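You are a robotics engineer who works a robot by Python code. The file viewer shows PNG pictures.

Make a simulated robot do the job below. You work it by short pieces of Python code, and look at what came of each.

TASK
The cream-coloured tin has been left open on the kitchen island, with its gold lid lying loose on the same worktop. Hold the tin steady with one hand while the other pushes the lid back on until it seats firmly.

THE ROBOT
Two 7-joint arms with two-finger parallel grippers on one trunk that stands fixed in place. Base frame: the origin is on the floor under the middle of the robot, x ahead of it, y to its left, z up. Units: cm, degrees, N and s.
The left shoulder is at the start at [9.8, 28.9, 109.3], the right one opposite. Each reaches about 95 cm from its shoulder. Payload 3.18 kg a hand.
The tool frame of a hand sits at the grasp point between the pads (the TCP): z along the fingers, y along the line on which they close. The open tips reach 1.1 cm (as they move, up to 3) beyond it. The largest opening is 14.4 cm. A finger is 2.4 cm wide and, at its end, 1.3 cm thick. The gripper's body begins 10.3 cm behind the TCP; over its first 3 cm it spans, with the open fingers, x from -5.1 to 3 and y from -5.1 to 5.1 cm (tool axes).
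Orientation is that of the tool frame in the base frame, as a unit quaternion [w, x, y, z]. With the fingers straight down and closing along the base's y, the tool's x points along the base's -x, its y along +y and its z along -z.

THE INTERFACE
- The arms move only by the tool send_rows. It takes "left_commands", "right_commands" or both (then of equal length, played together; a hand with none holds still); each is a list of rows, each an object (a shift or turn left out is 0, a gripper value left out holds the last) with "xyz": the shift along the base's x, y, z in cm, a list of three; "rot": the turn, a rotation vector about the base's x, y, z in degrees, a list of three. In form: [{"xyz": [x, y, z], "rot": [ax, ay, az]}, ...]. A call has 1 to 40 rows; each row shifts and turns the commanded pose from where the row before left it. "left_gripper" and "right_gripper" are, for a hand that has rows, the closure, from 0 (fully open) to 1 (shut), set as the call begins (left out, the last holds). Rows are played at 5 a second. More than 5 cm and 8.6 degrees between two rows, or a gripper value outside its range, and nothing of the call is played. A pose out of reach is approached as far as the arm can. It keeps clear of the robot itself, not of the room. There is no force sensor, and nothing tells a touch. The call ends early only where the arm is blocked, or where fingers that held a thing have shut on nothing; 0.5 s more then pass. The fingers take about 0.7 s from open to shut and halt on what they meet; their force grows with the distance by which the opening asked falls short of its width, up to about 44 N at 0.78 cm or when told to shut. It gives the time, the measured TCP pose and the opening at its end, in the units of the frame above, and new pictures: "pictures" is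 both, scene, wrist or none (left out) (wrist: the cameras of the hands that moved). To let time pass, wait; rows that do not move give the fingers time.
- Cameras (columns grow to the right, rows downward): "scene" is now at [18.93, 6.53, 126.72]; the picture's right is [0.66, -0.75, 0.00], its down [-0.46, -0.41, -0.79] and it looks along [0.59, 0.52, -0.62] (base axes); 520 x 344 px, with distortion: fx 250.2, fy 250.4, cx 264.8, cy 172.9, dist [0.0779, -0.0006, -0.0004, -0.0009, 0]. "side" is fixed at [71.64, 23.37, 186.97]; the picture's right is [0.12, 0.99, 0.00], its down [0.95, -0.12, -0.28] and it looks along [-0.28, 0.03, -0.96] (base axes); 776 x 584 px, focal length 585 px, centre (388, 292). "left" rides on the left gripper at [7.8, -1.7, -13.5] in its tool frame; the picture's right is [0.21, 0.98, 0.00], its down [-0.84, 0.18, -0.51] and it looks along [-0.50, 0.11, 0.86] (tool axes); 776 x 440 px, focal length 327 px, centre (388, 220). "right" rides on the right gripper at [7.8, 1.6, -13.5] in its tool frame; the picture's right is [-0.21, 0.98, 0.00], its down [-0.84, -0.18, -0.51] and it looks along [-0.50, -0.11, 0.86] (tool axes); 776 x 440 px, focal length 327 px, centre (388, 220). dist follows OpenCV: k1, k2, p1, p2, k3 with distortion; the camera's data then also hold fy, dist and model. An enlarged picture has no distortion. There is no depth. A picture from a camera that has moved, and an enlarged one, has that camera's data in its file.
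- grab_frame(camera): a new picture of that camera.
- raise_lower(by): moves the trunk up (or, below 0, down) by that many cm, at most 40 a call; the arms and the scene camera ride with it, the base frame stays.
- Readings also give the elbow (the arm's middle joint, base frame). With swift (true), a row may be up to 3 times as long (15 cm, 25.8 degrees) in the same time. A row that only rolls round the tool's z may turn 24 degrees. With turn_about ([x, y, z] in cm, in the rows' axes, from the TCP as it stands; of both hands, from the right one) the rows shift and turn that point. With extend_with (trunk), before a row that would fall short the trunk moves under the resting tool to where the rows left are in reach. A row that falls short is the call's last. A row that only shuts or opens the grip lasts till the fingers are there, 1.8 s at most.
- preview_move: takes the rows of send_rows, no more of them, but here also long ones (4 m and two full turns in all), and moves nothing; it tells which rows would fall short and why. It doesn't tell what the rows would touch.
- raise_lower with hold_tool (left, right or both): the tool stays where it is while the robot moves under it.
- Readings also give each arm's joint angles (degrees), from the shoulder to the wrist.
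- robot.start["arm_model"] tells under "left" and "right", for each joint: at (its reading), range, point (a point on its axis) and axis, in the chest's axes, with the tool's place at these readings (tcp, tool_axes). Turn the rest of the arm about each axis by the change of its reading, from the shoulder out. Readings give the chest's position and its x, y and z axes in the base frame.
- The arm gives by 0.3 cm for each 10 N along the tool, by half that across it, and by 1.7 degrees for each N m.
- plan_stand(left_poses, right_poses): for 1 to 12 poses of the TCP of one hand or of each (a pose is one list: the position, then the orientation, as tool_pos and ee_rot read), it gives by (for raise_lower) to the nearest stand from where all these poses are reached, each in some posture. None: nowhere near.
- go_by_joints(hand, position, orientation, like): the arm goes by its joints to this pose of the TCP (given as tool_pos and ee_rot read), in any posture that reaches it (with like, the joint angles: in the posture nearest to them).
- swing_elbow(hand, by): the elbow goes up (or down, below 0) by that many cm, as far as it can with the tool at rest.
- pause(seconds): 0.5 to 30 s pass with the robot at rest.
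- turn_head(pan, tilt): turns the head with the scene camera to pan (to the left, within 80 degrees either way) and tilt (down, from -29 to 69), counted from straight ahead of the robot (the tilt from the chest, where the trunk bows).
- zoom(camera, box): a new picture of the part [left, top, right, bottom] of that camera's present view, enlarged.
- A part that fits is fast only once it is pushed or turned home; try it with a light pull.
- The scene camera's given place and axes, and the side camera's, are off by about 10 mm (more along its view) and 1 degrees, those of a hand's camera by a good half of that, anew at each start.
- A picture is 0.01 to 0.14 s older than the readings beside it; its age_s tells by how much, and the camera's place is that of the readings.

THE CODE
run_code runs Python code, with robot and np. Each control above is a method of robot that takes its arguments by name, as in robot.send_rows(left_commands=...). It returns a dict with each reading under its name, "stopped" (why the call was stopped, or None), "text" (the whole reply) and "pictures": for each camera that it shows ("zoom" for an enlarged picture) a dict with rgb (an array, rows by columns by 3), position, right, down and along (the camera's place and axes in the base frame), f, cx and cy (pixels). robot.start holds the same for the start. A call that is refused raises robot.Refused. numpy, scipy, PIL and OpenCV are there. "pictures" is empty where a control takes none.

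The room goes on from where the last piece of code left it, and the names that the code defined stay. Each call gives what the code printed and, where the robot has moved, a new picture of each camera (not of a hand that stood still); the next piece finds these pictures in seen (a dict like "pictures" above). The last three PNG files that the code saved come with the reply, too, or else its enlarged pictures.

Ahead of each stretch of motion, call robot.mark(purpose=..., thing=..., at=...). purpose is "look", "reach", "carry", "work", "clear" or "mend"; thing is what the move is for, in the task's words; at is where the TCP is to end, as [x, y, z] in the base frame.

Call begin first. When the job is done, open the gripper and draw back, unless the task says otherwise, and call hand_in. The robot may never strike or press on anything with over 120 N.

Request:
begin()

```text
The code runs in /workdir/runs/start0.
t: 0.0
left_tool_pos: [23.1, 25.29, 126.04]
left_ee_rot: [0.0, -0.001, 1.0, -0.001]
left_width: 14.4
left_joint angles: [162.0, 47.4, -72.8, 112.8, -94.9, 163.9, -162.1]
left_elbow: [22.78, 53.74, 132.52]
right_tool_pos: [41.5, 6.51, 120.14]
right_ee_rot: [-0.001, 0.0, 1.0, 0.001]
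right_width: 14.37
right_joint angles: [151.9, -0.7, -89.9, 74.8, -86.6, 125.8, -144.0]
right_elbow: [33.76, -25.25, 136.21]
trunk travel left (down, up): [-17.7, 19.2]
chest position: [7.92, 0.07, 109.85]
chest axes: [[0.9729, 0.0004, -0.2313], [-0.0004, 1.0, 0.0], [0.2313, 0.0001, 0.9729]]
head pan, tilt: [41.6, 38.0]
at 0 s; pictures: scene, right, left, side
```

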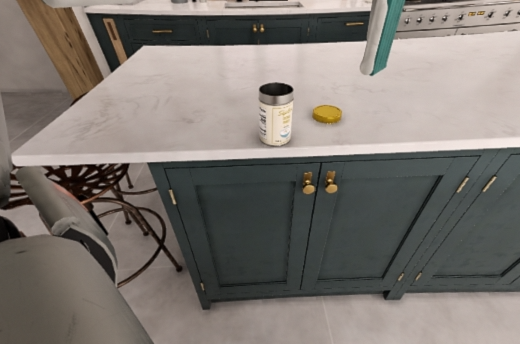

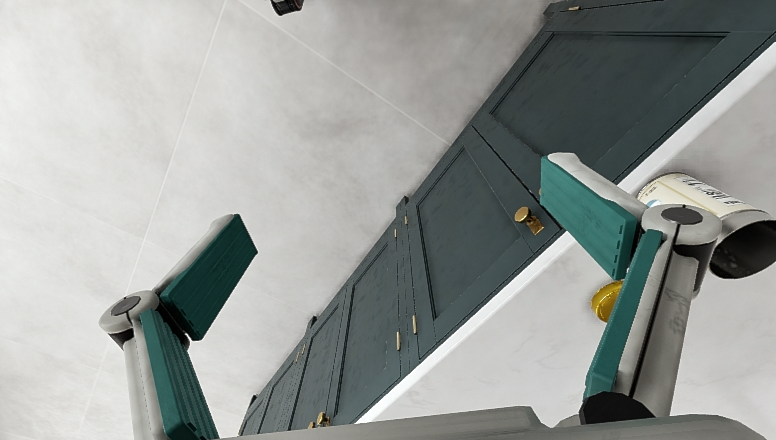

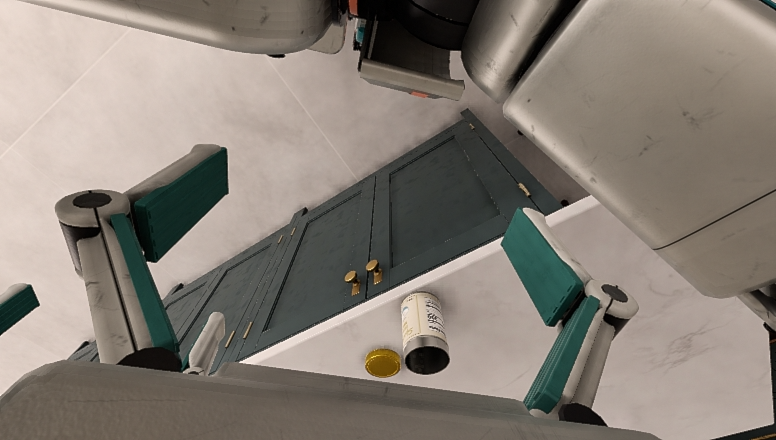

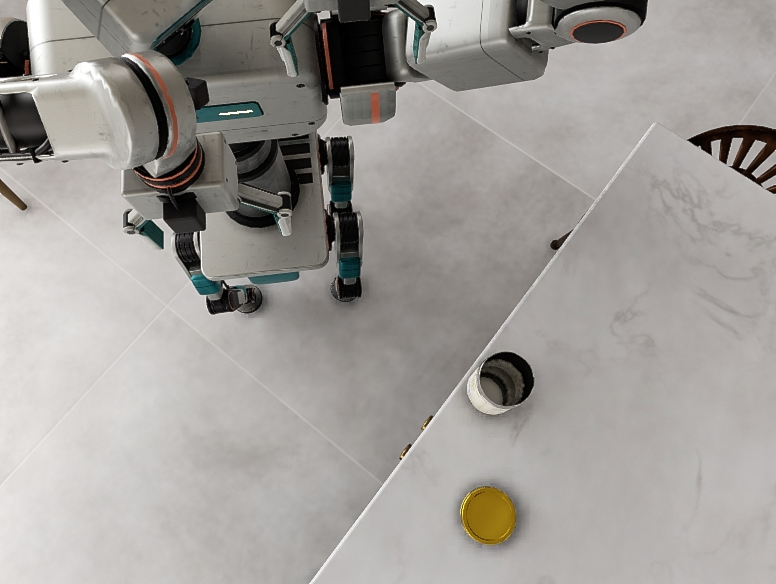

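```python
from PIL import Image
import json
S=robot.start
print(S.keys())
print(S['arm_model'])
for k,p in S['pictures'].items():
    print(k,{a:b for a,b in p.items() if a!='rgb'})
z1=robot.zoom(camera='side',box=[430,330,570,435])['pictures']['zoom']
z2=robot.zoom(camera='side',box=[430,470,550,560])['pictures']['zoom']
z3=robot.zoom(camera='scene',box=[240,70,360,160])['pictures']['zoom']
for z in (z1,z2,z3): print(z['rgb'].shape,{a:b for a,b in z.items() if a!='rgb'})
```

```text
dict_keys(['stopped', 'text', 't', 'left_tool_pos', 'left_ee_rot', 'left_width', 'left_joint angles', 'left_elbow', 'right_tool_pos', 'right_ee_rot', 'right_width', 'right_joint angles', 'right_elbow', 'trunk travel left (down, up)', 'chest position', 'chest axes', 'head pan, tilt', 'pictures', 'arm_model'])
{'left': {'at': [161.98, 47.41, -72.81, 112.79, -94.85, 163.86, -162.05], 'range': [[-66.0, 170.0], [-23.0, 147.0], [-147.0, 147.0], [2.0, 144.0], [-164.0, 164.0], [-164.0, 164.0], [-172.0, 172.0]], 'point': [[2.0, 21.56, 0.0], [2.0, 28.86, 0.0], [4.29, 36.9, 7.03], [9.43, 53.63, 25.8], [8.45, 45.5, 33.44], [5.26, 25.37, 43.75], [6.53, 25.36, 38.4]], 'axis': [[0.0, -1.0, 0.0], [-0.9509, 0.0, 0.3094], [-0.2094, -0.7362, -0.6435], [0.9758, -0.2, -0.0887], [0.1396, 0.8812, -0.4517], [0.1437, 0.825, 0.5466], [-0.2306, 0.0018, 0.973]], 'slides': [False, False, False, False, False, False, False], 'tcp': [11.05, 25.32, 19.33], 'tool_axes': [[-0.973, -0.0012, -0.2306], [-0.0007, 1.0, -0.002], [0.2306, -0.0018, -0.973]]}, 'right': {'at': [151.93, -0.74, -89.93, 74.77, -86.65, 125.79, -144.0], 'range': [[-66.0, 170.0], [-23.0, 147.0], [-147.0, 147.0], [2.0, 144.0], [-164.0, 164.0], [-164.0, 164.0], [-172.0, 172.0]], 'point': [[2.0, -21.56, 0.0], [2.0, -28.86, 0.0], [7.14, -28.72, 9.63], [19.11, -25.26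, 32.08], [21.79, -15.63, 37.13], [24.45, 6.49, 42.19], [25.72, 6.49, 36.83]], 'axis': [[0.0, -1.0, 0.0], [0.8823, 0.0, -0.4706], [0.4706, 0.0129, 0.8823], [-0.8823, -0.0012, 0.4706], [0.1167, 0.9682, 0.2213], [-0.3804, 0.7005, -0.6038], [0.2301, 0.0001, -0.9732]], 'slides': [False, False, False, False, False, False, False], 'tcp': [30.23, 6.49, 17.76], 'tool_axes': [[-0.9732, -0.0004, -0.2302], [-0.0004, 1.0, 0.0], [0.2301, 0.0001, -0.9732]]}}
scene {'position': array([ 18.93,   6.53, 126.72]), 'right': array([ 0.6647, -0.7471,  0.    ]), 'down': array([-0.4603, -0.4096, -0.7876]), 'along': array([ 0.5884,  0.5236, -0.6161]), 'f': 250.2, 'cx': 264.8, 'cy': 172.9, 'fy': 250.4, 'dist': array([ 0.0779, -0.0006, -0.0004, -0.0009,  0.    ]), 'model': 'radial', 'age_s': 0.03}
right {'position': array([ 33.52,   8.13, 133.73]), 'right': array([0.207 , 0.9783, 0.001 ]), 'down': array([ 0.8439, -0.179 ,  0.5057]), 'along': array([ 0.4949, -0.1039, -0.8627]), 'f': 327.0, 'cx': 388.0, 'cy': 220.0, 'age_s': 0.028}
left {'position': array([ 15.23,  23.63, 139.59]), 'right': array([-0.2104,  0.9776, -0.0026]), 'down': array([0.8424, 0.1827, 0.5068]), 'along': array([ 0.496 ,  0.1045, -0.8621]), 'f': 327.0, 'cx': 388.0, 'cy': 220.0, 'age_s': 0.02}
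side {'position': array([ 71.64,  23.37, 186.97]), 'right': array([0.1215, 0.9926, 0.    ]), 'down': array([ 0.9527, -0.1166, -0.2808]), 'along': array([-0.2787,  0.0341, -0.9598]), 'f': 584.6, 'cx': 388.0, 'cy': 292.0, 'age_s': 0.081}
(584, 776, 3) {'position': array([ 71.64,  23.37, 186.97]), 'right': array([0.1215, 0.9926, 0.    ]), 'down': array([ 0.9527, -0.1166, -0.2808]), 'along': array([-0.2787,  0.0341, -0.9598]), 'f': 3240.5, 'cx': -232.8, 'cy': -209.6, 'age_s': 0.081}
(584, 776, 3) {'position': array([ 71.64,  23.37, 186.97]), 'right': array([0.1215, 0.9926, 0.    ]), 'down': array([ 0.9527, -0.1166, -0.2808]), 'along': array([-0.2787,  0.0341, -0.9598]), 'f': 3780.6, 'cx': -271.6, 'cy': -1150.1, 'age_s': 0.081}
(347, 520, 3) {'position': array([ 18.93,   6.53, 126.72]), 'right': array([ 0.6647, -0.7471,  0.    ]), 'down': array([-0.4603, -0.4096, -0.7876]), 'along': array([ 0.5884,  0.5236, -0.6161]), 'f': 978.5, 'cx': 124.2, 'cy': 396.4, 'age_s': 0.03}
at 0 s; pictures: 002_zoom.png, 003_zoom.png, 004_zoom.png
```

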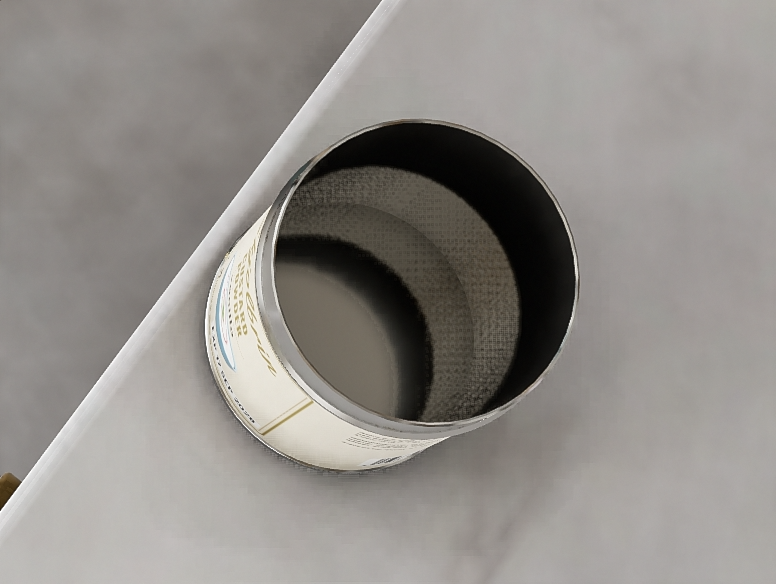

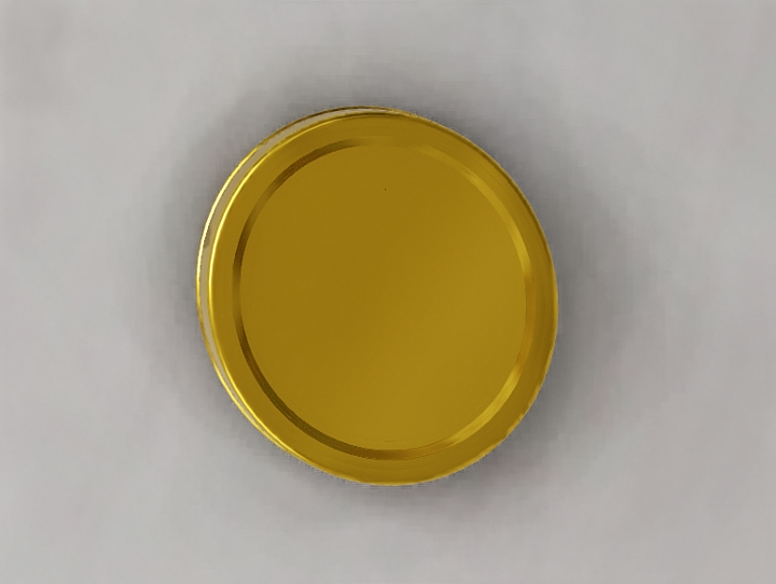

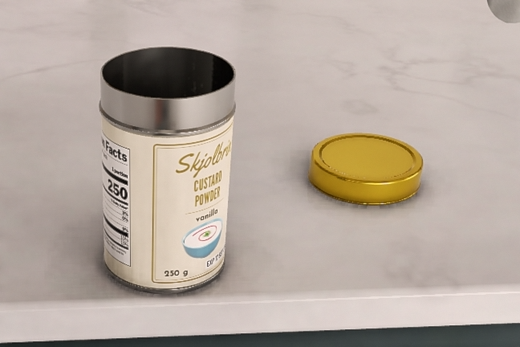

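```python
z4=robot.zoom(camera='left',box=[335,280,485,385])['pictures']['zoom']
z5=robot.zoom(camera='right',box=[576,160,776,330])['pictures']['zoom']
z6=robot.zoom(camera='scene',box=[250,78,304,150])['pictures']['zoom']
for z in (z4,z5,z6): print(z['rgb'].shape,{a:b for a,b in z.items() if a!='rgb'})
```

```text
(440, 776, 3) {'position': array([ 15.23,  23.63, 139.59]), 'right': array([-0.2104,  0.9776, -0.0026]), 'down': array([0.8424, 0.1827, 0.5068]), 'along': array([ 0.496 ,  0.1045, -0.8621]), 'f': 1370.5, 'cx': 295.8, 'cy': -251.4, 'age_s': 0.02}
(440, 776, 3) {'position': array([ 33.52,   8.13, 133.73]), 'right': array([0.207 , 0.9783, 0.001 ]), 'down': array([ 0.8439, -0.179 ,  0.5057]), 'along': array([ 0.4949, -0.1039, -0.8627]), 'f': 846.5, 'cx': -228.2, 'cy': 155.3, 'age_s': 0.028}
(347, 520, 3) {'position': array([ 18.93,   6.53, 126.72]), 'right': array([ 0.6647, -0.7471,  0.    ]), 'down': array([-0.4603, -0.4096, -0.7876]), 'along': array([ 0.5884,  0.5236, -0.6161]), 'f': 1223.5, 'cx': 200.2, 'cy': 458.4, 'age_s': 0.03}
at 0 s; pictures: 005_zoom.png, 006_zoom.png, 007_zoom.png
```

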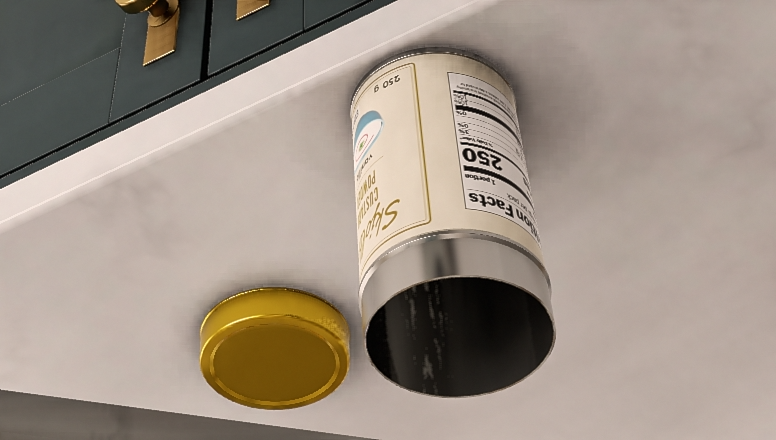

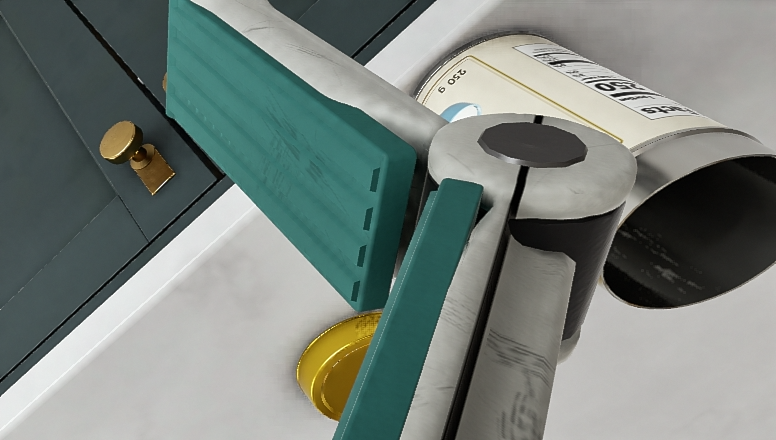

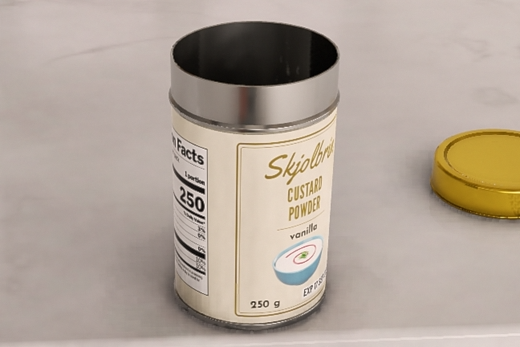

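```python
from scipy.optimize import least_squares
from scipy.spatial.transform import Rotation as Rot
import cv2
def ray(c,u,v):
    d=c['along']+c['right']*(u-c['cx'])/c['f']+c['down']*(v-c['cy'])/c.get('fy',c['f'])
    return np.array(c['position'],float),d/np.linalg.norm(d)
def onz(c,u,v,z):
    o,d=ray(c,u,v); return o+d*(z-o[2])/d[2]
def proj(c,P):
    d=np.atleast_2d(P)-c['position']
    zz=d@c['along']
    return np.stack([c['cx']+c['f']*(d@c['right'])/zz,c['cy']+c.get('fy',c['f'])*(d@c['down'])/zz],1)
def tri(obs):
    A=np.zeros((3,3));b=np.zeros(3)
    for c,u,v in obs:
        o,d=ray(c,u,v);M=np.eye(3)-np.outer(d,d);A+=M;b+=M@o
    p=np.linalg.solve(A,b)
    return p,[round(float(np.linalg.norm(np.cross(p-ray(c,u,v)[0],ray(c,u,v)[1]))),2) for c,u,v in obs]
def circ_on(c,pts,z):
    P=np.array([onz(c,u,v,z)[:2] for u,v in pts])
    r=least_squares(lambda q:np.linalg.norm(P-q[:2],axis=1)-q[2],[*P.mean(0),4])
    return r.x,np.abs(r.fun).max()
rim=[(z1,[(415,119),(578,275),(430,423),(273,275),(330,148),(520,160),(545,372),(320,375)]),
(z6,[(172,54),(339,55),(255,21),(255,86)]),
(z4,[(365,335),(555,330),(455,276),(460,397)]),
(z5,[(603,275),(660,308),(770,155),(700,168)])]
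lid=[(z2,[(210,290),(557,310),(380,113),(385,485)]),(z3,[(312,153),(423,163),(365,133),(367,182)]),(z4,[(200,362),(349,355),(275,314),(275,409)])]
for name,ob,zs in (('rim',rim,(100,102,104,106)),('lid',lid,(90,92,94,96))):
    for z in zs:
        print(name,z,[np.round(circ_on(c,p,z)[0],2) for c,p in ob])
```

```text
rim 100 [array([61.81, 42.33,  4.07]), array([77.13, 53.78,  5.39]), array([66.44, 42.07,  4.24]), array([66.84, 47.93,  4.59])]
rim 102 [array([62.04, 41.9 ,  3.98]), array([72.78, 50.24,  4.99]), array([63.85, 41.14,  4.03]), array([64.86, 45.57,  4.32])]
rim 104 [array([62.26, 41.46,  3.88]), array([68.42, 46.71,  4.59]), array([61.27, 40.2 ,  3.81]), array([62.88, 43.21,  4.05])]
rim 106 [array([62.49, 41.03,  3.79]), array([64.06, 43.17,  4.18]), array([58.68, 39.27,  3.6 ]), array([60.91, 40.85,  3.78])]
lid 90 [array([81.35, 38.04,  4.18]), array([94.15, 44.62,  5.02]), array([83.71, 37.02,  4.26])]
lid 92 [array([81.15, 37.74,  4.09]), array([90.05, 42.54,  4.75]), array([80.94, 36.48,  4.09])]
lid 94 [array([80.95, 37.43,  4.01]), array([85.95, 40.47,  4.47]), array([78.18, 35.94,  3.92])]
lid 96 [array([80.75, 37.13,  3.92]), array([81.86, 38.39,  4.2 ]), array([75.42, 35.4 ,  3.75])]
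at 0 s; pictures: none, as the robot has not moved
```

```python
a1=robot.zoom(camera='scene',box=[285,160,365,214])['pictures']['zoom']
a2=robot.zoom(camera='left',box=[320,245,420,302])['pictures']['zoom']
a3=robot.zoom(camera='side',box=[370,400,470,475])['pictures']['zoom']
a4=robot.zoom(camera='side',box=[610,95,710,170])['pictures']['zoom']
a5=robot.zoom(camera='scene',box=[0,130,80,184])['pictures']['zoom']
a6=robot.zoom(camera='scene',box=[335,30,425,90])['pictures']['zoom']
a7=robot.zoom(camera='side',box=[235,175,335,250])['pictures']['zoom']
a8=robot.zoom(camera='left',box=[160,300,280,380])['pictures']['zoom']
def mont(ps,name,cols=2):
    h=max(p['rgb'].shape[0] for p in ps);w=max(p['rgb'].shape[1] for p in ps)
    rows=(len(ps)+cols-1)//cols
    M=np.zeros((rows*h,cols*w,3),np.uint8)
    for i,p in enumerate(ps):
        r=p['rgb'];M[i//cols*h:i//cols*h+r.shape[0],i%cols*w:i%cols*w+r.shape[1]]=r
    Image.fromarray(M).save(name)
mont([a1,a5,a6],'m1.png',1);mont([a3,a4,a7],'m2.png',1);mont([a2,a8],'m3.png',1)
```

```text
at 0 s; pictures: m1.png, m2.png, m3.png
```

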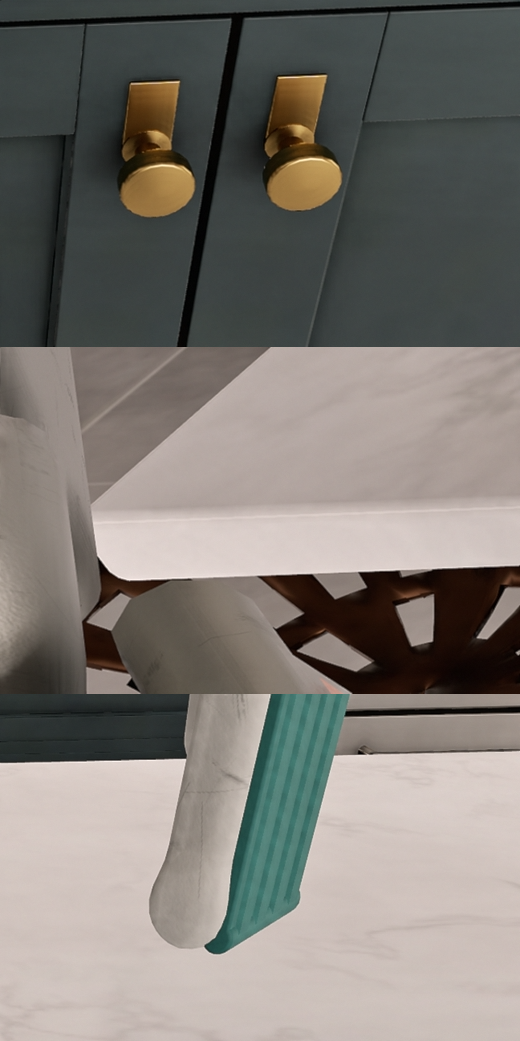

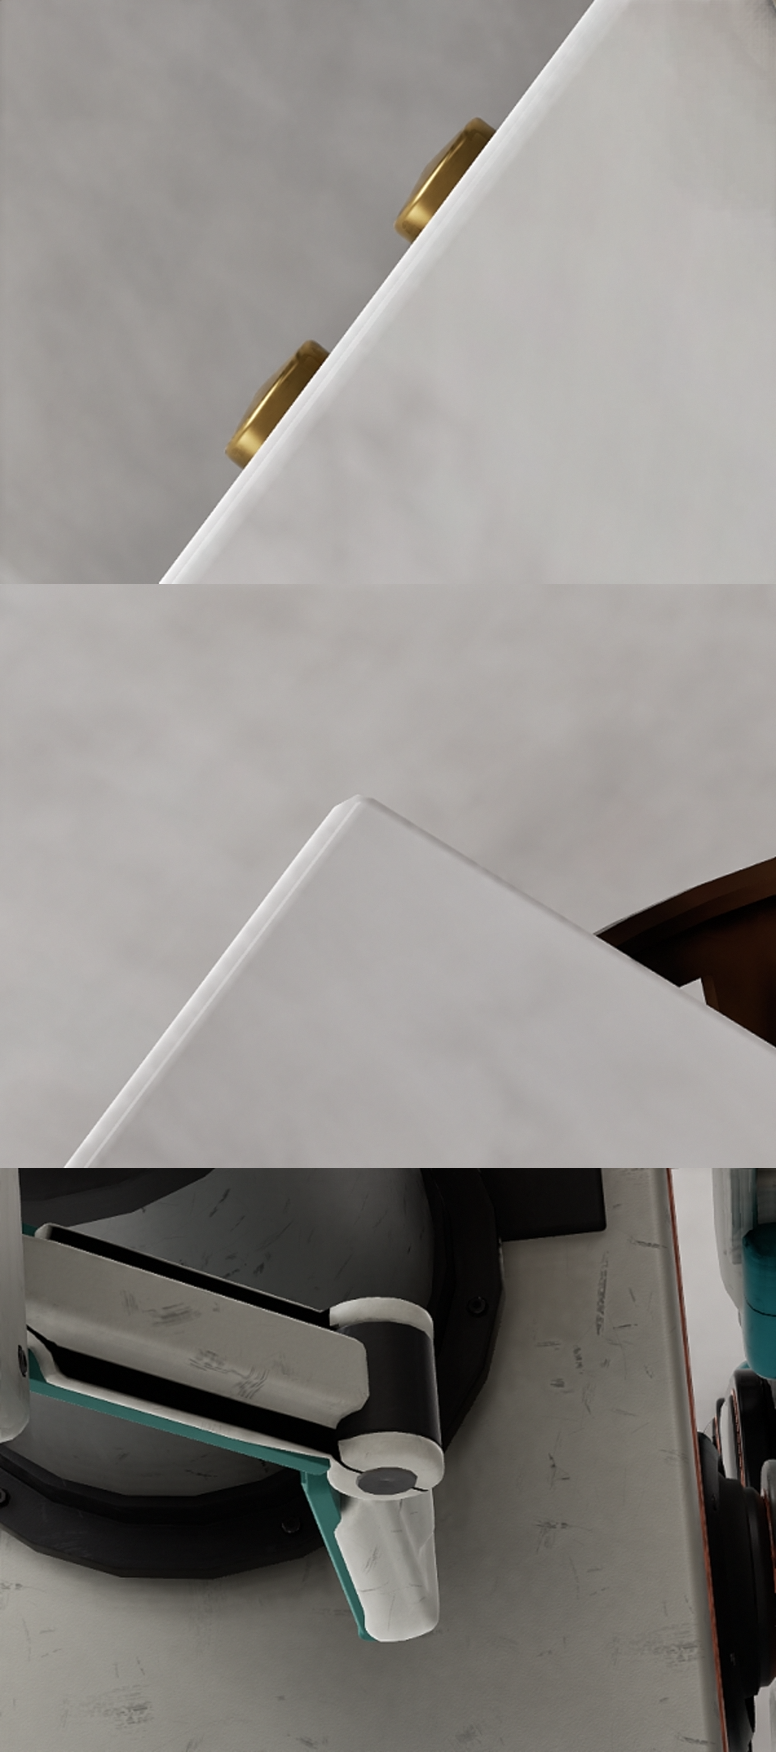

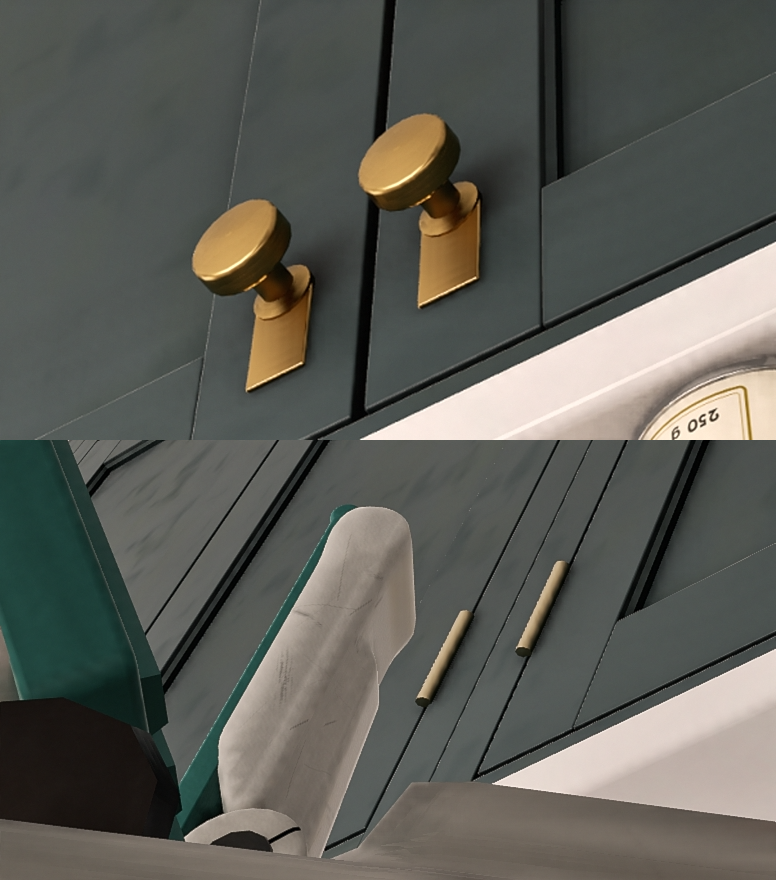

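```python
CAMS=['scene','side','left','right']
def fix(c,e):
    A=np.stack([c['right'],c['down'],c['along']],1)
    A2=A@Rot.from_rotvec(np.radians(e[3:])).as_matrix()
    d=dict(c);d['position']=np.array(c['position'])+A@e[:3];d['right'],d['down'],d['along']=A2.T
    return d
for c in (z1,z2,a3,a4,a7): c['cam']='side'
for c in (z3,z6,a1,a5,a6): c['cam']='scene'
for c in (z4,a2,a8): c['cam']='left'
z5['cam']='right'
R0=dict(S['pictures']['right']);R0['cam']='right'
L0=dict(S['pictures']['left']);L0['cam']='left'
def circ_res(c,pts,q):
    th=np.linspace(0,2*np.pi,361)
    C=proj(c,np.stack([q[0]+q[3]*np.cos(th),q[1]+q[3]*np.sin(th),q[2]+0*th],1))
    out=[]
    for p in np.array(pts,float):
        m=(C[:-1]+C[1:])/2
        i=np.argmin(((m-p)**2).sum(1));t=C[i+1]-C[i];t/=np.linalg.norm(t)
        out.append(t[0]*(p-C[i])[1]-t[1]*(p-C[i])[0])
    return np.array(out)
PTS={'kL':[(a1,157,189),(a2,402,154),(a3,432,171)],'kR':[(a1,304,183),(a2,235,240),(a3,265,395),(z5,118,140)],
'p1':[(a1,277,76),(a2,304,363),(z5,175,174)],'p2':[(a1,327,74),(a2,247,392),(z5,154,194)],
'p3':[(a1,130,82),(a2,478,277)],'p4':[(a1,180,81),(a2,418,308)],'cor':[(a4,362,216),(a5,88,163)],
'fTL':[(z6,237,143),(z4,431,221),(z5,628,143)],'fBL':[(z6,236,314),(z4,414,63),(z5,466,55)],
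'f1':[(a6,220,259),(a8,335,67),(R0,541,158)],'f2':[(a6,298,211),(a7,362,470),(R0,540,201)]}
KNOWN={'f1':([40.3,13.7,119.04],.15),'f2':([42.7,13.7,119.04],.15)}
# named scalar parameters
PAR={'tx':62,'ty':41.5,'tz':104.5,'tr':3.9,'lx':80.5,'ly':37,'lz':93.5,'lr':4.05,'wz':91.5,'br':3.95,'lbr':4.1}
CIRC=[(('tx','ty','tz','tr'),c,p) for c,p in rim]+[(('lx','ly','lz','lr'),c,p) for c,p in lid]
CIRC+=[(('tx','ty','wz','br'),z6,[(250,331),(200,318),(300,319)]),(('tx','ty','wz','br'),z4,[(430,46),(380,62),(490,62)]),(('tx','ty','wz','br'),z1,[(204,330),(240,428),(340,474)]),
(('lx','ly','wz','lbr'),z3,[(367,205),(330,196),(405,200)]),(('lx','ly','wz','lbr'),z4,[(275,286),(230,296),(325,300)]),(('lx','ly','wz','lbr'),z2,[(197,280),(255,148),(350,107)])]
def solve(sig=0.0015):
    global E,V,PP
    pn=list(PTS);sn=list(PAR)
    x0=np.concatenate([np.zeros(6*len(CAMS)),[PAR[k] for k in sn],np.concatenate([tri(PTS[k])[0] if k not in KNOWN else KNOWN[k][0] for k in pn])])
    n=6*len(CAMS)
    def unpack(x):
        return {k:x[6*i:6*i+6] for i,k in enumerate(CAMS)},dict(zip(sn,x[n:n+len(sn)])),dict(zip(pn,x[n+len(sn):].reshape(-1,3)))
    def f(x):
        E,V,PP=unpack(x);r=[]
        for k in CAMS:
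            s=np.array([.7,.7,1.2,.7,.7,.7]) if k[0]=='s' else np.array([.4,.4,.5,.4,.4,.4])
            r.append(E[k]/s)
        for k in pn:
            for c,u,v in PTS[k]: r.append((proj(fix(c,E[c['cam']]),PP[k])[0]-[u,v])/c['f']/max(sig,1/c['f']))
            if k in KNOWN: r.append((PP[k]-KNOWN[k][0])/KNOWN[k][1])
        for names,c,p in CIRC: r.append(circ_res(fix(c,E[c['cam']]),p,[V[a] for a in names])/c['f']/sig)
        return np.concatenate(r)
    r=least_squares(f,x0,loss='soft_l1',f_scale=2)
    E,V,PP=unpack(r.x)
    sd=np.sqrt(np.diag(np.linalg.pinv(r.jac.T@r.jac)))
    print('cost',round(r.cost,1),len(r.fun),'max',np.abs(r.fun).max().round(1))
    for k in CAMS: print(k,E[k].round(2))
    print({k:(round(float(V[k]),2),round(float(sd[n+i]),2)) for i,k in enumerate(sn)})
solve()
print({k:v.round(1) for k,v in PP.items()})
sd_=fix(S['pictures']['side'],E['side'])
e1,e2=onz(sd_,657,123,V['wz']),onz(sd_,313,583,V['wz']);print(e1,e2)
t=(e2-e1)/np.linalg.norm(e2-e1);nrm=np.array([-t[1],t[0],0]);print(nrm,(np.array([V['tx'],V['ty'],0])-e1)@nrm)
```

```text
cost 17.5 142 max 2.4
scene [ 0.31  0.49  0.14 -1.68 -0.46  0.18]
side [-0.21 -0.2   0.15  0.18  0.22  0.08]
left [ 0.91  0.37 -0.12 -0.53  0.21  0.01]
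right [-0.04  0.25  0.68  0.28 -0.17 -0.24]
{'tx': (61.92, 0.34), 'ty': (41.5, 0.35), 'tz': (104.54, 0.31), 'tr': (3.86, 0.05), 'lx': (80.5, 0.56), 'ly': (37.61, 0.35), 'lz': (93.59, 0.48), 'lr': (4.03, 0.06), 'wz': (91.87, 0.46), 'br': (4.0, 0.09), 'lbr': (4.09, 0.12)}
{'kL': array([64.8, 31.4, 77.9]), 'kR': array([69.4, 26.8, 77.9]), 'p1': array([70.7, 29.5, 81.5]), 'p2': array([72. , 28. , 81.8]), 'p3': array([66.1, 34.1, 81.6]), 'p4': array([67.7, 32.6, 81.5]), 'cor': array([17.1, 80.6, 91.7]), 'fTL': array([ 58.5,  39.7, 101.9]), 'fBL': array([58.6, 39.6, 92.5]), 'f1': array([ 40.4,  13.7, 119. ]), 'f2': array([ 42.6,  13.6, 119.1])}
[17.19522726 80.59833806 91.86853672] [86.63603089 10.43714138 91.86853672]
[0.71074623 0.70344851 0.        ] 4.277938860974807
at 0 s; pictures: none, as the robot has not moved
```

```python
def q2R(q): return Rot.from_quat([q[1],q[2],q[3],q[0]])
def R2q(R):
    x,y,z,w=R.as_quat();return [float(w),float(x),float(y),float(z)]
Rdown=Rot.from_matrix(np.diag([-1.,1,-1]))
def Rtop(yaw): return Rot.from_euler('z',yaw,degrees=True)*Rdown
def Rside(az,pitch,up=1):
    a,p=np.radians([az,pitch]);z=np.array([np.cos(a)*np.cos(p),np.sin(a)*np.cos(p),-np.sin(p)])
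    x=up*np.array([np.cos(a)*np.sin(p),np.sin(a)*np.sin(p),np.cos(p)])
    return Rot.from_matrix(np.stack([x,np.cross(z,x),z],1))
def seg(p0,R0,p1,R1,n=None,ds=4.5,da=8):
    d=np.array(p1,float)-p0;rv=(R1*R0.inv()).as_rotvec(degrees=True)
    if n is None: n=int(max(1,np.ceil(np.linalg.norm(d)/ds),np.ceil(np.linalg.norm(rv)/da)))
    return [{'xyz':(d/n).tolist(),'rot':(rv/n).tolist()} for _ in range(n)]
pL,RL=np.array(S['left_tool_pos']),q2R(S['left_ee_rot']);pR,RR=np.array(S['right_tool_pos']),q2R(S['right_ee_rot'])
for yaw in (-90,-45,0,45,90,135,179):
    rows=seg(pL,RL,[80.5,37.6,112],Rtop(yaw),1)+seg([80.5,37.6,112],Rtop(yaw),[80.5,37.6,94],Rtop(yaw),1)+[{'xyz':[0,0,15]},{'xyz':[-18.6,3.9,0]},{'xyz':[0,0,-6]}]
    print(yaw,robot.preview_move(left_commands=rows)['text'])
for up in (1,-1):
  for pitch in (0,15,30):
    R=Rside(50,pitch,up);g=np.array([61.9,41.5,97.5]);pre=g-12*R.as_matrix()[:,2]
    rows=seg(pR,RR,pre,R,1)+seg(pre,R,g,R,1)
    print(up,pitch,robot.preview_move(right_commands=rows)['text'], robot.plan_stand(right_poses=[[*g,*R2q(R)]])['text'])
```

```text
-90 left hand would fall short: row 1, 2, 3, 4, 5 (row 1: joint 1, 7 at its end (1 is at the shoulder); short by 56.3 cm and 84.0 degrees; another posture of the arm reaches the last pose; with extend_with the robot looks for a place from which the rows are in reach)
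-45 left hand would fall short: row 1, 2, 3, 4, 5 (row 1: joint 1, 7 at its end (1 is at the shoulder); short by 54.5 cm and 41.0 degrees; another posture of the arm reaches the last pose; with extend_with the robot looks for a place from which the rows are in reach)
0 left hand would fall short: row 1, 2, 3, 4, 5 (row 1: joint 1, 7 at its end (1 is at the shoulder); short by 48.9 cm and 0.0 degrees; another posture of the arm reaches the last pose; with extend_with the robot looks for a place from which the rows are in reach)
45 left hand would fall short: row 1, 2, 3, 4 (row 1: joint 7 at its end (1 is at the shoulder); short by 13.7 cm and 10.0 degrees; another posture of the arm reaches the last pose; with extend_with the robot looks for a place from which the rows are in reach)
90 left hand would fall short: row 1, 2, 3, 4 (row 1: the arm is stretched; short by 7.5 cm and 11.0 degrees; another posture of the arm reaches the last pose; with extend_with the robot looks for a place from which the rows are in reach)
135 left hand would fall short: row 1, 2, 3, 4 (row 1: the arm is stretched; short by 7.8 cm and 17.0 degrees; another posture of the arm reaches the last pose; with extend_with the robot looks for a place from which the rows are in reach)
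179 left hand would fall short: row 1, 2, 3, 4 (row 1: the arm is stretched; short by 7.8 cm and 23.0 degrees; another posture of the arm reaches the last pose; with extend_with the robot looks for a place from which the rows are in reach)
1 0 right hand would fall short: row 1, 2 (row 1: joint 5 at its end (1 is at the shoulder); short by 7.5 cm and 31.0 degrees; no clear posture reaches the last pose from here; with extend_with the robot looks for a place from which the rows are in reach) by: None
1 15 right hand would fall short: row 1, 2 (row 1: joint 5 at its end (1 is at the shoulder); short by 3.9 cm and 15.0 degrees; no clear posture reaches the last pose from here; with extend_with the robot looks for a place from which the rows are in reach) by: None
1 30 right hand would fall short: row 2 (row 2: the arm would meet the robot's body; short by 10.1 cm and 0.0 degrees; no clear posture reaches the last pose from here; with extend_with the robot looks for a place from which the rows are in reach) by: None
-1 0 right hand would fall short: row 1, 2 (row 1: the arm would meet the robot's body; short by 11.1 cm and 30.0 degrees; no clear posture reaches the last pose from here; with extend_with the robot looks for a place from which the rows are in reach) by: None
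-1 15 right hand would fall short: row 1, 2 (row 1: the arm would meet the robot's body; short by 4.5 cm and 11.0 degrees; no clear posture reaches the last pose from here; with extend_with the robot looks for a place from which the rows are in reach) by: None
-1 30 right hand would fall short: row 2 (row 2: the arm would meet the robot's body; short by 10.0 cm and 0.0 degrees; no clear posture reaches the last pose from here; with extend_with the robot looks for a place from which the rows are in reach) by: None
at 0 s; pictures: scene, side
```

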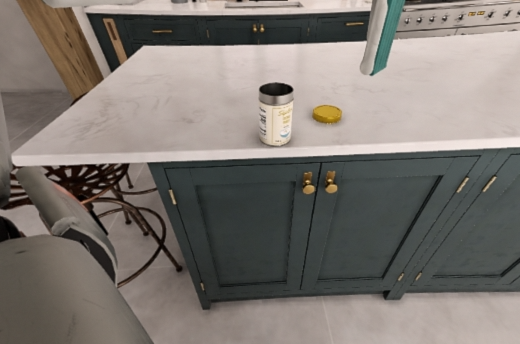

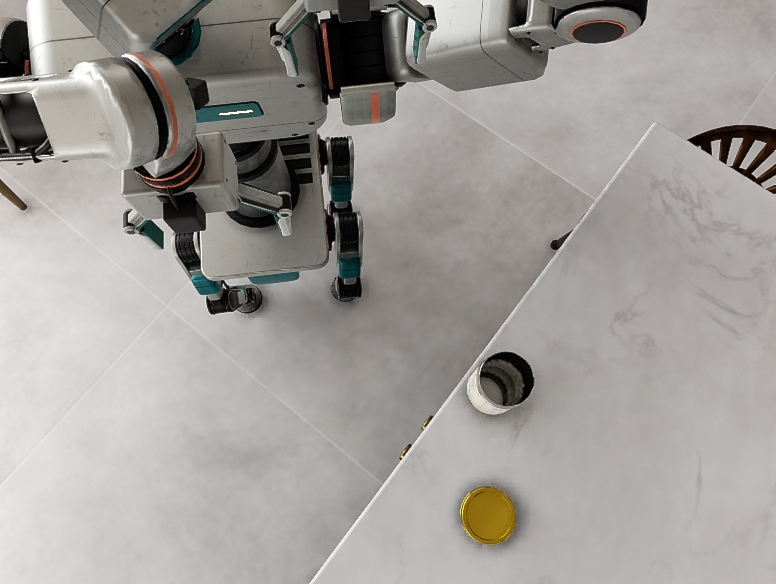

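```python
import time
t0=time.time()
g=np.array([61.9,41.5,97.5])
for az in (60,70,80,90):
  for pitch in (0,15,30):
    R=Rside(az,pitch,1)
    print(az,pitch,robot.plan_stand(right_poses=[[*g,*R2q(R)]])['text'],round(time.time()-t0))
for yaw in (0,90,180,-90):
    print('L',yaw,robot.plan_stand(left_poses=[[80.5,37.6,94,*R2q(Rtop(yaw))]])['text'],robot.plan_stand(left_poses=[[61.9,41.5,106,*R2q(Rtop(yaw))]])['text'],round(time.time()-t0))
```

```text
60 0 by: None 0
60 15 by: None 0
60 30 by: None 0
70 0 by: None 1
70 15 by: None 1
70 30 by: None 1
80 0 by: None 1
80 15 by: None 1
80 30 by: None 2
90 0 by: None 2
90 15 by: None 2
90 30 by: None 2
L 0 by: None by: 0.0 2
L 90 by: None by: 0.0 3
L 180 by: None by: 0.0 3
L -90 by: None by: 0.0 3
at 0 s; pictures: scene, side
```

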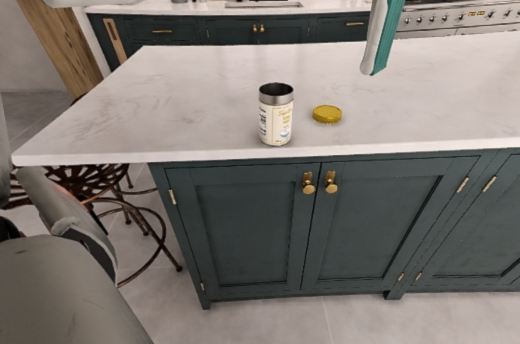

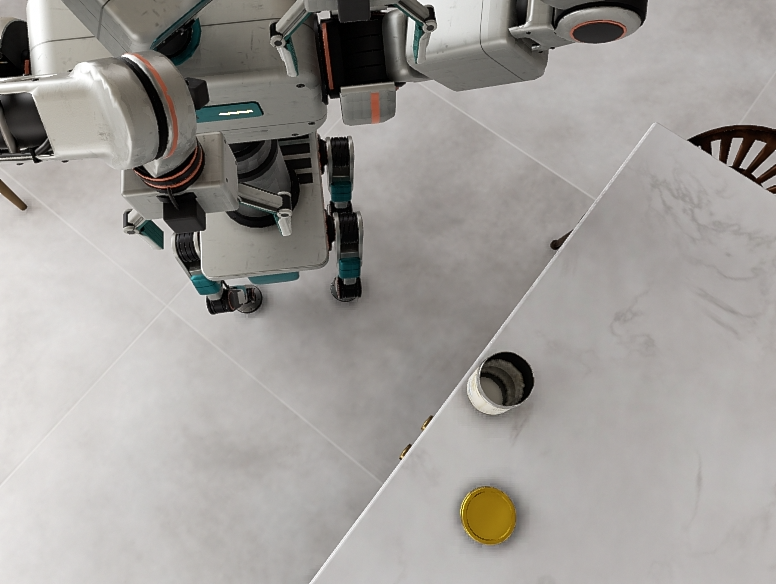

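```python
AM=S['arm_model']
CH=(np.array(S['chest position']),np.array(S['chest axes']).T)
def rv(a,t):
    K=np.array([[0,-a[2],a[1]],[a[2],0,-a[0]],[-a[1],a[0],0]]);return np.eye(3)+np.sin(t)*K+(1-np.cos(t))*K@K
AMn={h:{k:np.array(v,float) for k,v in AM[h].items()} for h in AM}
def fk(h,q,ch=None):
    ch=ch or CH
    m=AMn[h];R=np.eye(3);t=np.zeros(3);pts=[];axs=[]
    for i in range(7):
        a=m['axis'][i]/np.linalg.norm(m['axis'][i]);p=m['point'][i]
        pts.append(R@p+t);axs.append(R@a)
        Ri=rv(a,np.radians(q[i]-m['at'][i]));t=R@(p-Ri@p)+t;R=R@Ri
    return ch[1]@(R@m['tcp']+t)+ch[0],ch[1]@R@m['tool_axes'].T,np.array(pts)@ch[1].T+ch[0],np.array(axs)@ch[1].T
def ik(h,p,R,q0,ch=None,margin=3,lo2=None):
    rg=AMn[h]['range'].copy();rg[:,0]+=margin;rg[:,1]-=margin
    if lo2 is not None: rg[1,0]=lo2
    q0=np.clip(np.array(q0,float),rg[:,0]+1e-3,rg[:,1]-1e-3);Rm=R.as_matrix()
    def f(q):
        P,M,_,_=fk(h,q,ch);return np.concatenate([P-p,20*Rot.from_matrix(M@Rm.T).as_rotvec(),0.001*(q-q0)])
    def J(q):
        P,M,pts,ax=fk(h,q,ch);return np.vstack([np.cross(ax,P-pts).T*np.pi/180,20*ax.T*np.pi/180,0.001*np.eye(7)])
    r=least_squares(f,q0,J,bounds=(rg[:,0],rg[:,1]),max_nfev=80)
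    return r.x,np.linalg.norm(r.fun[:6])
for h in ('left','right'):
    P,M,pts,_=fk(h,S[h+'_joint angles']);print(P.round(1),pts.round(1))
print(fk('right',[90,0,0,2,0,0,0])[2].round(1),fk('right',[90,0,0,2,0,0,0])[:2])
t0=time.time()
for s in (0,5,10,15,20,25,30,35,40):
    g=np.array([61.9,41.5,97.5])+s*t
    out=[]
    for az in (30,40,50,60,70,80):
        R=Rside(az,10,1)
        q,e=ik('right',g,R,[100,-15,-80,40,0,0,0])
        out.append((az,round(e,1),round(q[1]),robot.plan_stand(right_poses=[[*g,*R2q(R)]])['by']))
    print(s,g.round(1),out)
print(time.time()-t0)
```

```text
[ 23.1  25.4 126.1] [[  9.9  21.6 109.4]
 [  9.9  28.9 109.4]
 [ 13.7  37.  115.7]
 [ 23.   53.7 132.8]
 [ 23.8  45.6 140.4]
 [ 23.1  25.4 151.2]
 [ 23.1  25.4 145.7]]
[ 41.4   6.6 120.1] [[  9.9 -21.5 109.4]
 [  9.9 -28.8 109.4]
 [ 17.1 -28.7 117.6]
 [ 34.  -25.2 136.6]
 [ 37.7 -15.6 140.9]
 [ 41.5   6.5 145.2]
 [ 41.5   6.5 139.7]]
[[  9.9 -21.5 109.4]
 [  9.9 -28.8 109.4]
 [ 20.5 -28.8 106.9]
 [ 46.  -28.8 104. ]
 [ 55.9 -28.8  98.8]
 [ 78.3 -28.8  94.3]
 [ 83.7 -28.8  93.2]] (array([102.95062523, -28.75322416,  89.3602417 ]), array([[-1.97029943e-01, -4.41197160e-04,  9.80429357e-01],
       [-1.95974974e-04,  1.00000006e+00,  4.33275028e-04],
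       [-9.80471170e-01, -9.30510668e-05, -1.97120811e-01]]))
0 [61.9 41.5 97.5] [(30, np.float64(6.2), -20, None), (40, np.float64(4.0), -20, None), (50, np.float64(2.0), -20, None), (60, np.float64(0.5), -20, None), (70, np.float64(0.0), -20, None), (80, np.float64(0.3), -20, None)]
5 [65.4 37.9 97.5] [(30, np.float64(3.7), -20, None), (40, np.float64(1.5), -20, None), (50, np.float64(0.0), -20, None), (60, np.float64(0.0), -20, None), (70, np.float64(0.0), -16, 0.0), (80, np.float64(0.0), -17, None)]
10 [68.9 34.4 97.5] [(30, np.float64(1.5), -20, None), (40, np.float64(0.0), -20, None), (50, np.float64(0.0), -20, -10.0), (60, np.float64(0.0), -17, -10.0), (70, np.float64(0.0), -12, -10.0), (80, np.float64(0.0), -15, -10.0)]
15 [72.5 30.8 97.5] [(30, np.float64(0.0), -20, None), (40, np.float64(0.0), -20, -10.0), (50, np.float64(0.0), -17, -10.0), (60, np.float64(0.0), -11, -10.0), (70, np.float64(0.0), -9, -10.0), (80, np.float64(0.0), -14, -10.0)]
20 [76.  27.3 97.5] [(30, np.float64(0.0), -19, -10.0), (40, np.float64(0.0), -16, -10.0), (50, np.float64(0.0), -12, -10.0), (60, np.float64(0.0), -6, -10.0), (70, np.float64(0.0), -7, -10.0), (80, np.float64(0.0), -16, -10.0)]
25 [79.5 23.7 97.5] [(30, np.float64(0.0), -15, -10.0), (40, np.float64(0.0), -14, -10.0), (50, np.float64(0.0), -8, -10.0), (60, np.float64(0.0), -3, -10.0), (70, np.float64(0.0), -7, -10.0), (80, np.float64(0.9), -19, -10.0)]
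30 [83.  20.2 97.5] [(30, np.float64(0.0), -13, -10.0), (40, np.float64(0.0), -10, -10.0), (50, np.float64(0.0), -4, -10.0), (60, np.float64(0.0), -3, -10.0), (70, np.float64(0.0), -12, -10.0), (80, np.float64(2.2), -16, None)]
35 [86.5 16.6 97.5] [(30, np.float64(0.0), -12, -10.0), (40, np.float64(0.0), -7, -10.0), (50, np.float64(0.0), -1, -10.0), (60, np.float64(0.0), -5, -10.0), (70, np.float64(1.3), -14, -10.0), (80, np.float64(3.7), -13, None)]
40 [90.  13.1 97.5] [(30, np.float64(0.0), -10, -10.0), (40, np.float64(0.0), -4, -10.0), (50, np.float64(0.0), -3, -10.0), (60, np.float64(0.7), -12, -10.0), (70, np.float64(3.0), -11, None), (80, np.float64(5.4), -10, None)]
10.200021743774414
at 0 s; pictures: scene, side
```

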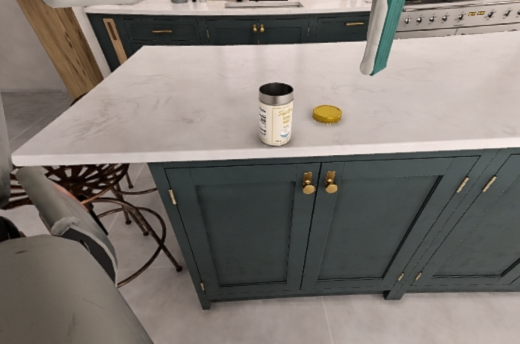

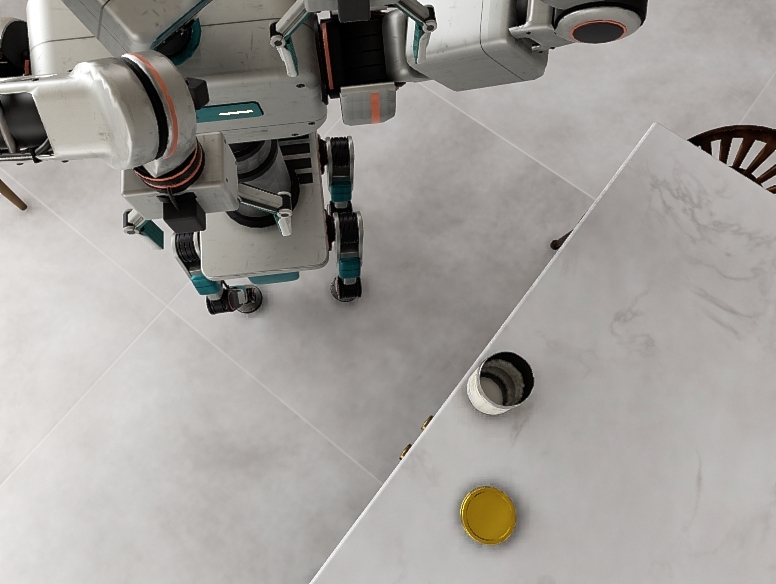

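```python
t0=time.time()
T=np.array([61.9,41.5,98])
for back in (0,1.5,3):
  for pitch in (-5,5,12,20,30):
    out=[]
    for az in (62,66,70,74,78):
        R=Rside(az,pitch,1);g=T-back*R.as_matrix()[:,2]
        out.append((robot.plan_stand(right_poses=[[*g,*R2q(R)]])['by'],robot.plan_stand(right_poses=[[*g,*R2q(Rside(az,pitch,-1))]])['by']))
    print(back,pitch,out)
for x in (72,74,76,78,79,80):
    print(x,robot.plan_stand(left_poses=[[x,37.6,94.8,*R2q(Rtop(180))]])['by'])
for pitch in (88,85,80,75,70,60,45):
    R=Rside(7,pitch,1);g=np.array([80.5,37.6,92.7])-2*R.as_matrix()[:,2]
    print(pitch,robot.plan_stand(left_poses=[[*g,*R2q(R)]])['by'],ik('left',g,R,[100,5,0,20,0,-120,0]))
print(time.time()-t0)
```

```text
0 -5 [(None, None), (None, None), (None, None), (None, None), (None, None)]
0 5 [(None, None), (None, None), (None, None), (None, None), (None, None)]
0 12 [(None, None), (None, None), (None, None), (None, None), (None, None)]
0 20 [(None, None), (None, None), (None, None), (None, None), (None, None)]
0 30 [(None, None), (None, None), (None, None), (None, None), (None, None)]
1.5 -5 [(0.0, None), (0.0, None), (-10.0, -10.0), (-10.0, -10.0), (-10.0, -10.0)]
1.5 5 [(None, None), (None, None), (None, -10.0), (0.0, -10.0), (0.0, None)]
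1.5 12 [(None, None), (None, 0.0), (None, None), (None, 0.0), (0.0, 0.0)]
1.5 20 [(None, None), (None, None), (None, None), (None, None), (None, None)]
1.5 30 [(None, None), (None, None), (None, None), (None, None), (None, None)]
3 -5 [(-10.0, None), (-10.0, None), (-10.0, -10.0), (-10.0, -10.0), (-10.0, -10.0)]
3 5 [(0.0, None), (0.0, None), (0.0, -10.0), (-10.0, -10.0), (-10.0, -10.0)]
3 12 [(None, None), (None, 0.0), (0.0, None), (0.0, -10.0), (0.0, -10.0)]
3 20 [(None, None), (None, None), (None, 0.0), (None, 0.0), (None, 0.0)]
3 30 [(None, None), (None, None), (None, None), (None, None), (None, None)]
72 -10.0
74 -10.0
76 -10.0
78 -10.0
79 -10.0
80 None
88 None (array([ 106.98858868,    7.67053369,   -8.84866444,   10.29606391,
         52.7858601 , -125.60915653, -134.96120553]), np.float64(0.45505189204605023))
85 -10.0 (array([  99.42159235,    5.02735391,    9.08068176,   26.29028594,
         42.15891591, -136.40924313, -130.8011083 ]), np.float64(0.0005456861340932872))
80 -10.0 (array([  90.75377176,    5.40243384,    5.11236243,   44.16260452,
         53.87548949, -145.30888022, -123.58910355]), np.float64(0.0004460652804372796))
75 -10.0 (array([  85.05992936,    6.61304213,    2.17877402,   55.54053403,
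         59.5405961 , -147.21451537, -120.44992924]), np.float64(0.00047887015273173156))
70 -10.0 (array([  80.35124459,    8.70451344,   -1.11226815,   64.59411546,
         62.98505649, -145.65375032, -119.03992116]), np.float64(0.000499311550086849))
60 -10.0 (array([  72.5951096 ,   15.28543874,   -8.59406664,   78.98463215,
         65.55027823, -135.77980155, -118.62022016]), np.float64(0.0005345078553589481))
45 0.0 (array([  64.43283262,   29.16256124,  -21.1613535 ,   94.6920362 ,
         61.2793411 , -111.82757162, -117.91651982]), np.float64(0.0006170072404044606))
28.757425785064697
at 0 s; pictures: scene, side
```

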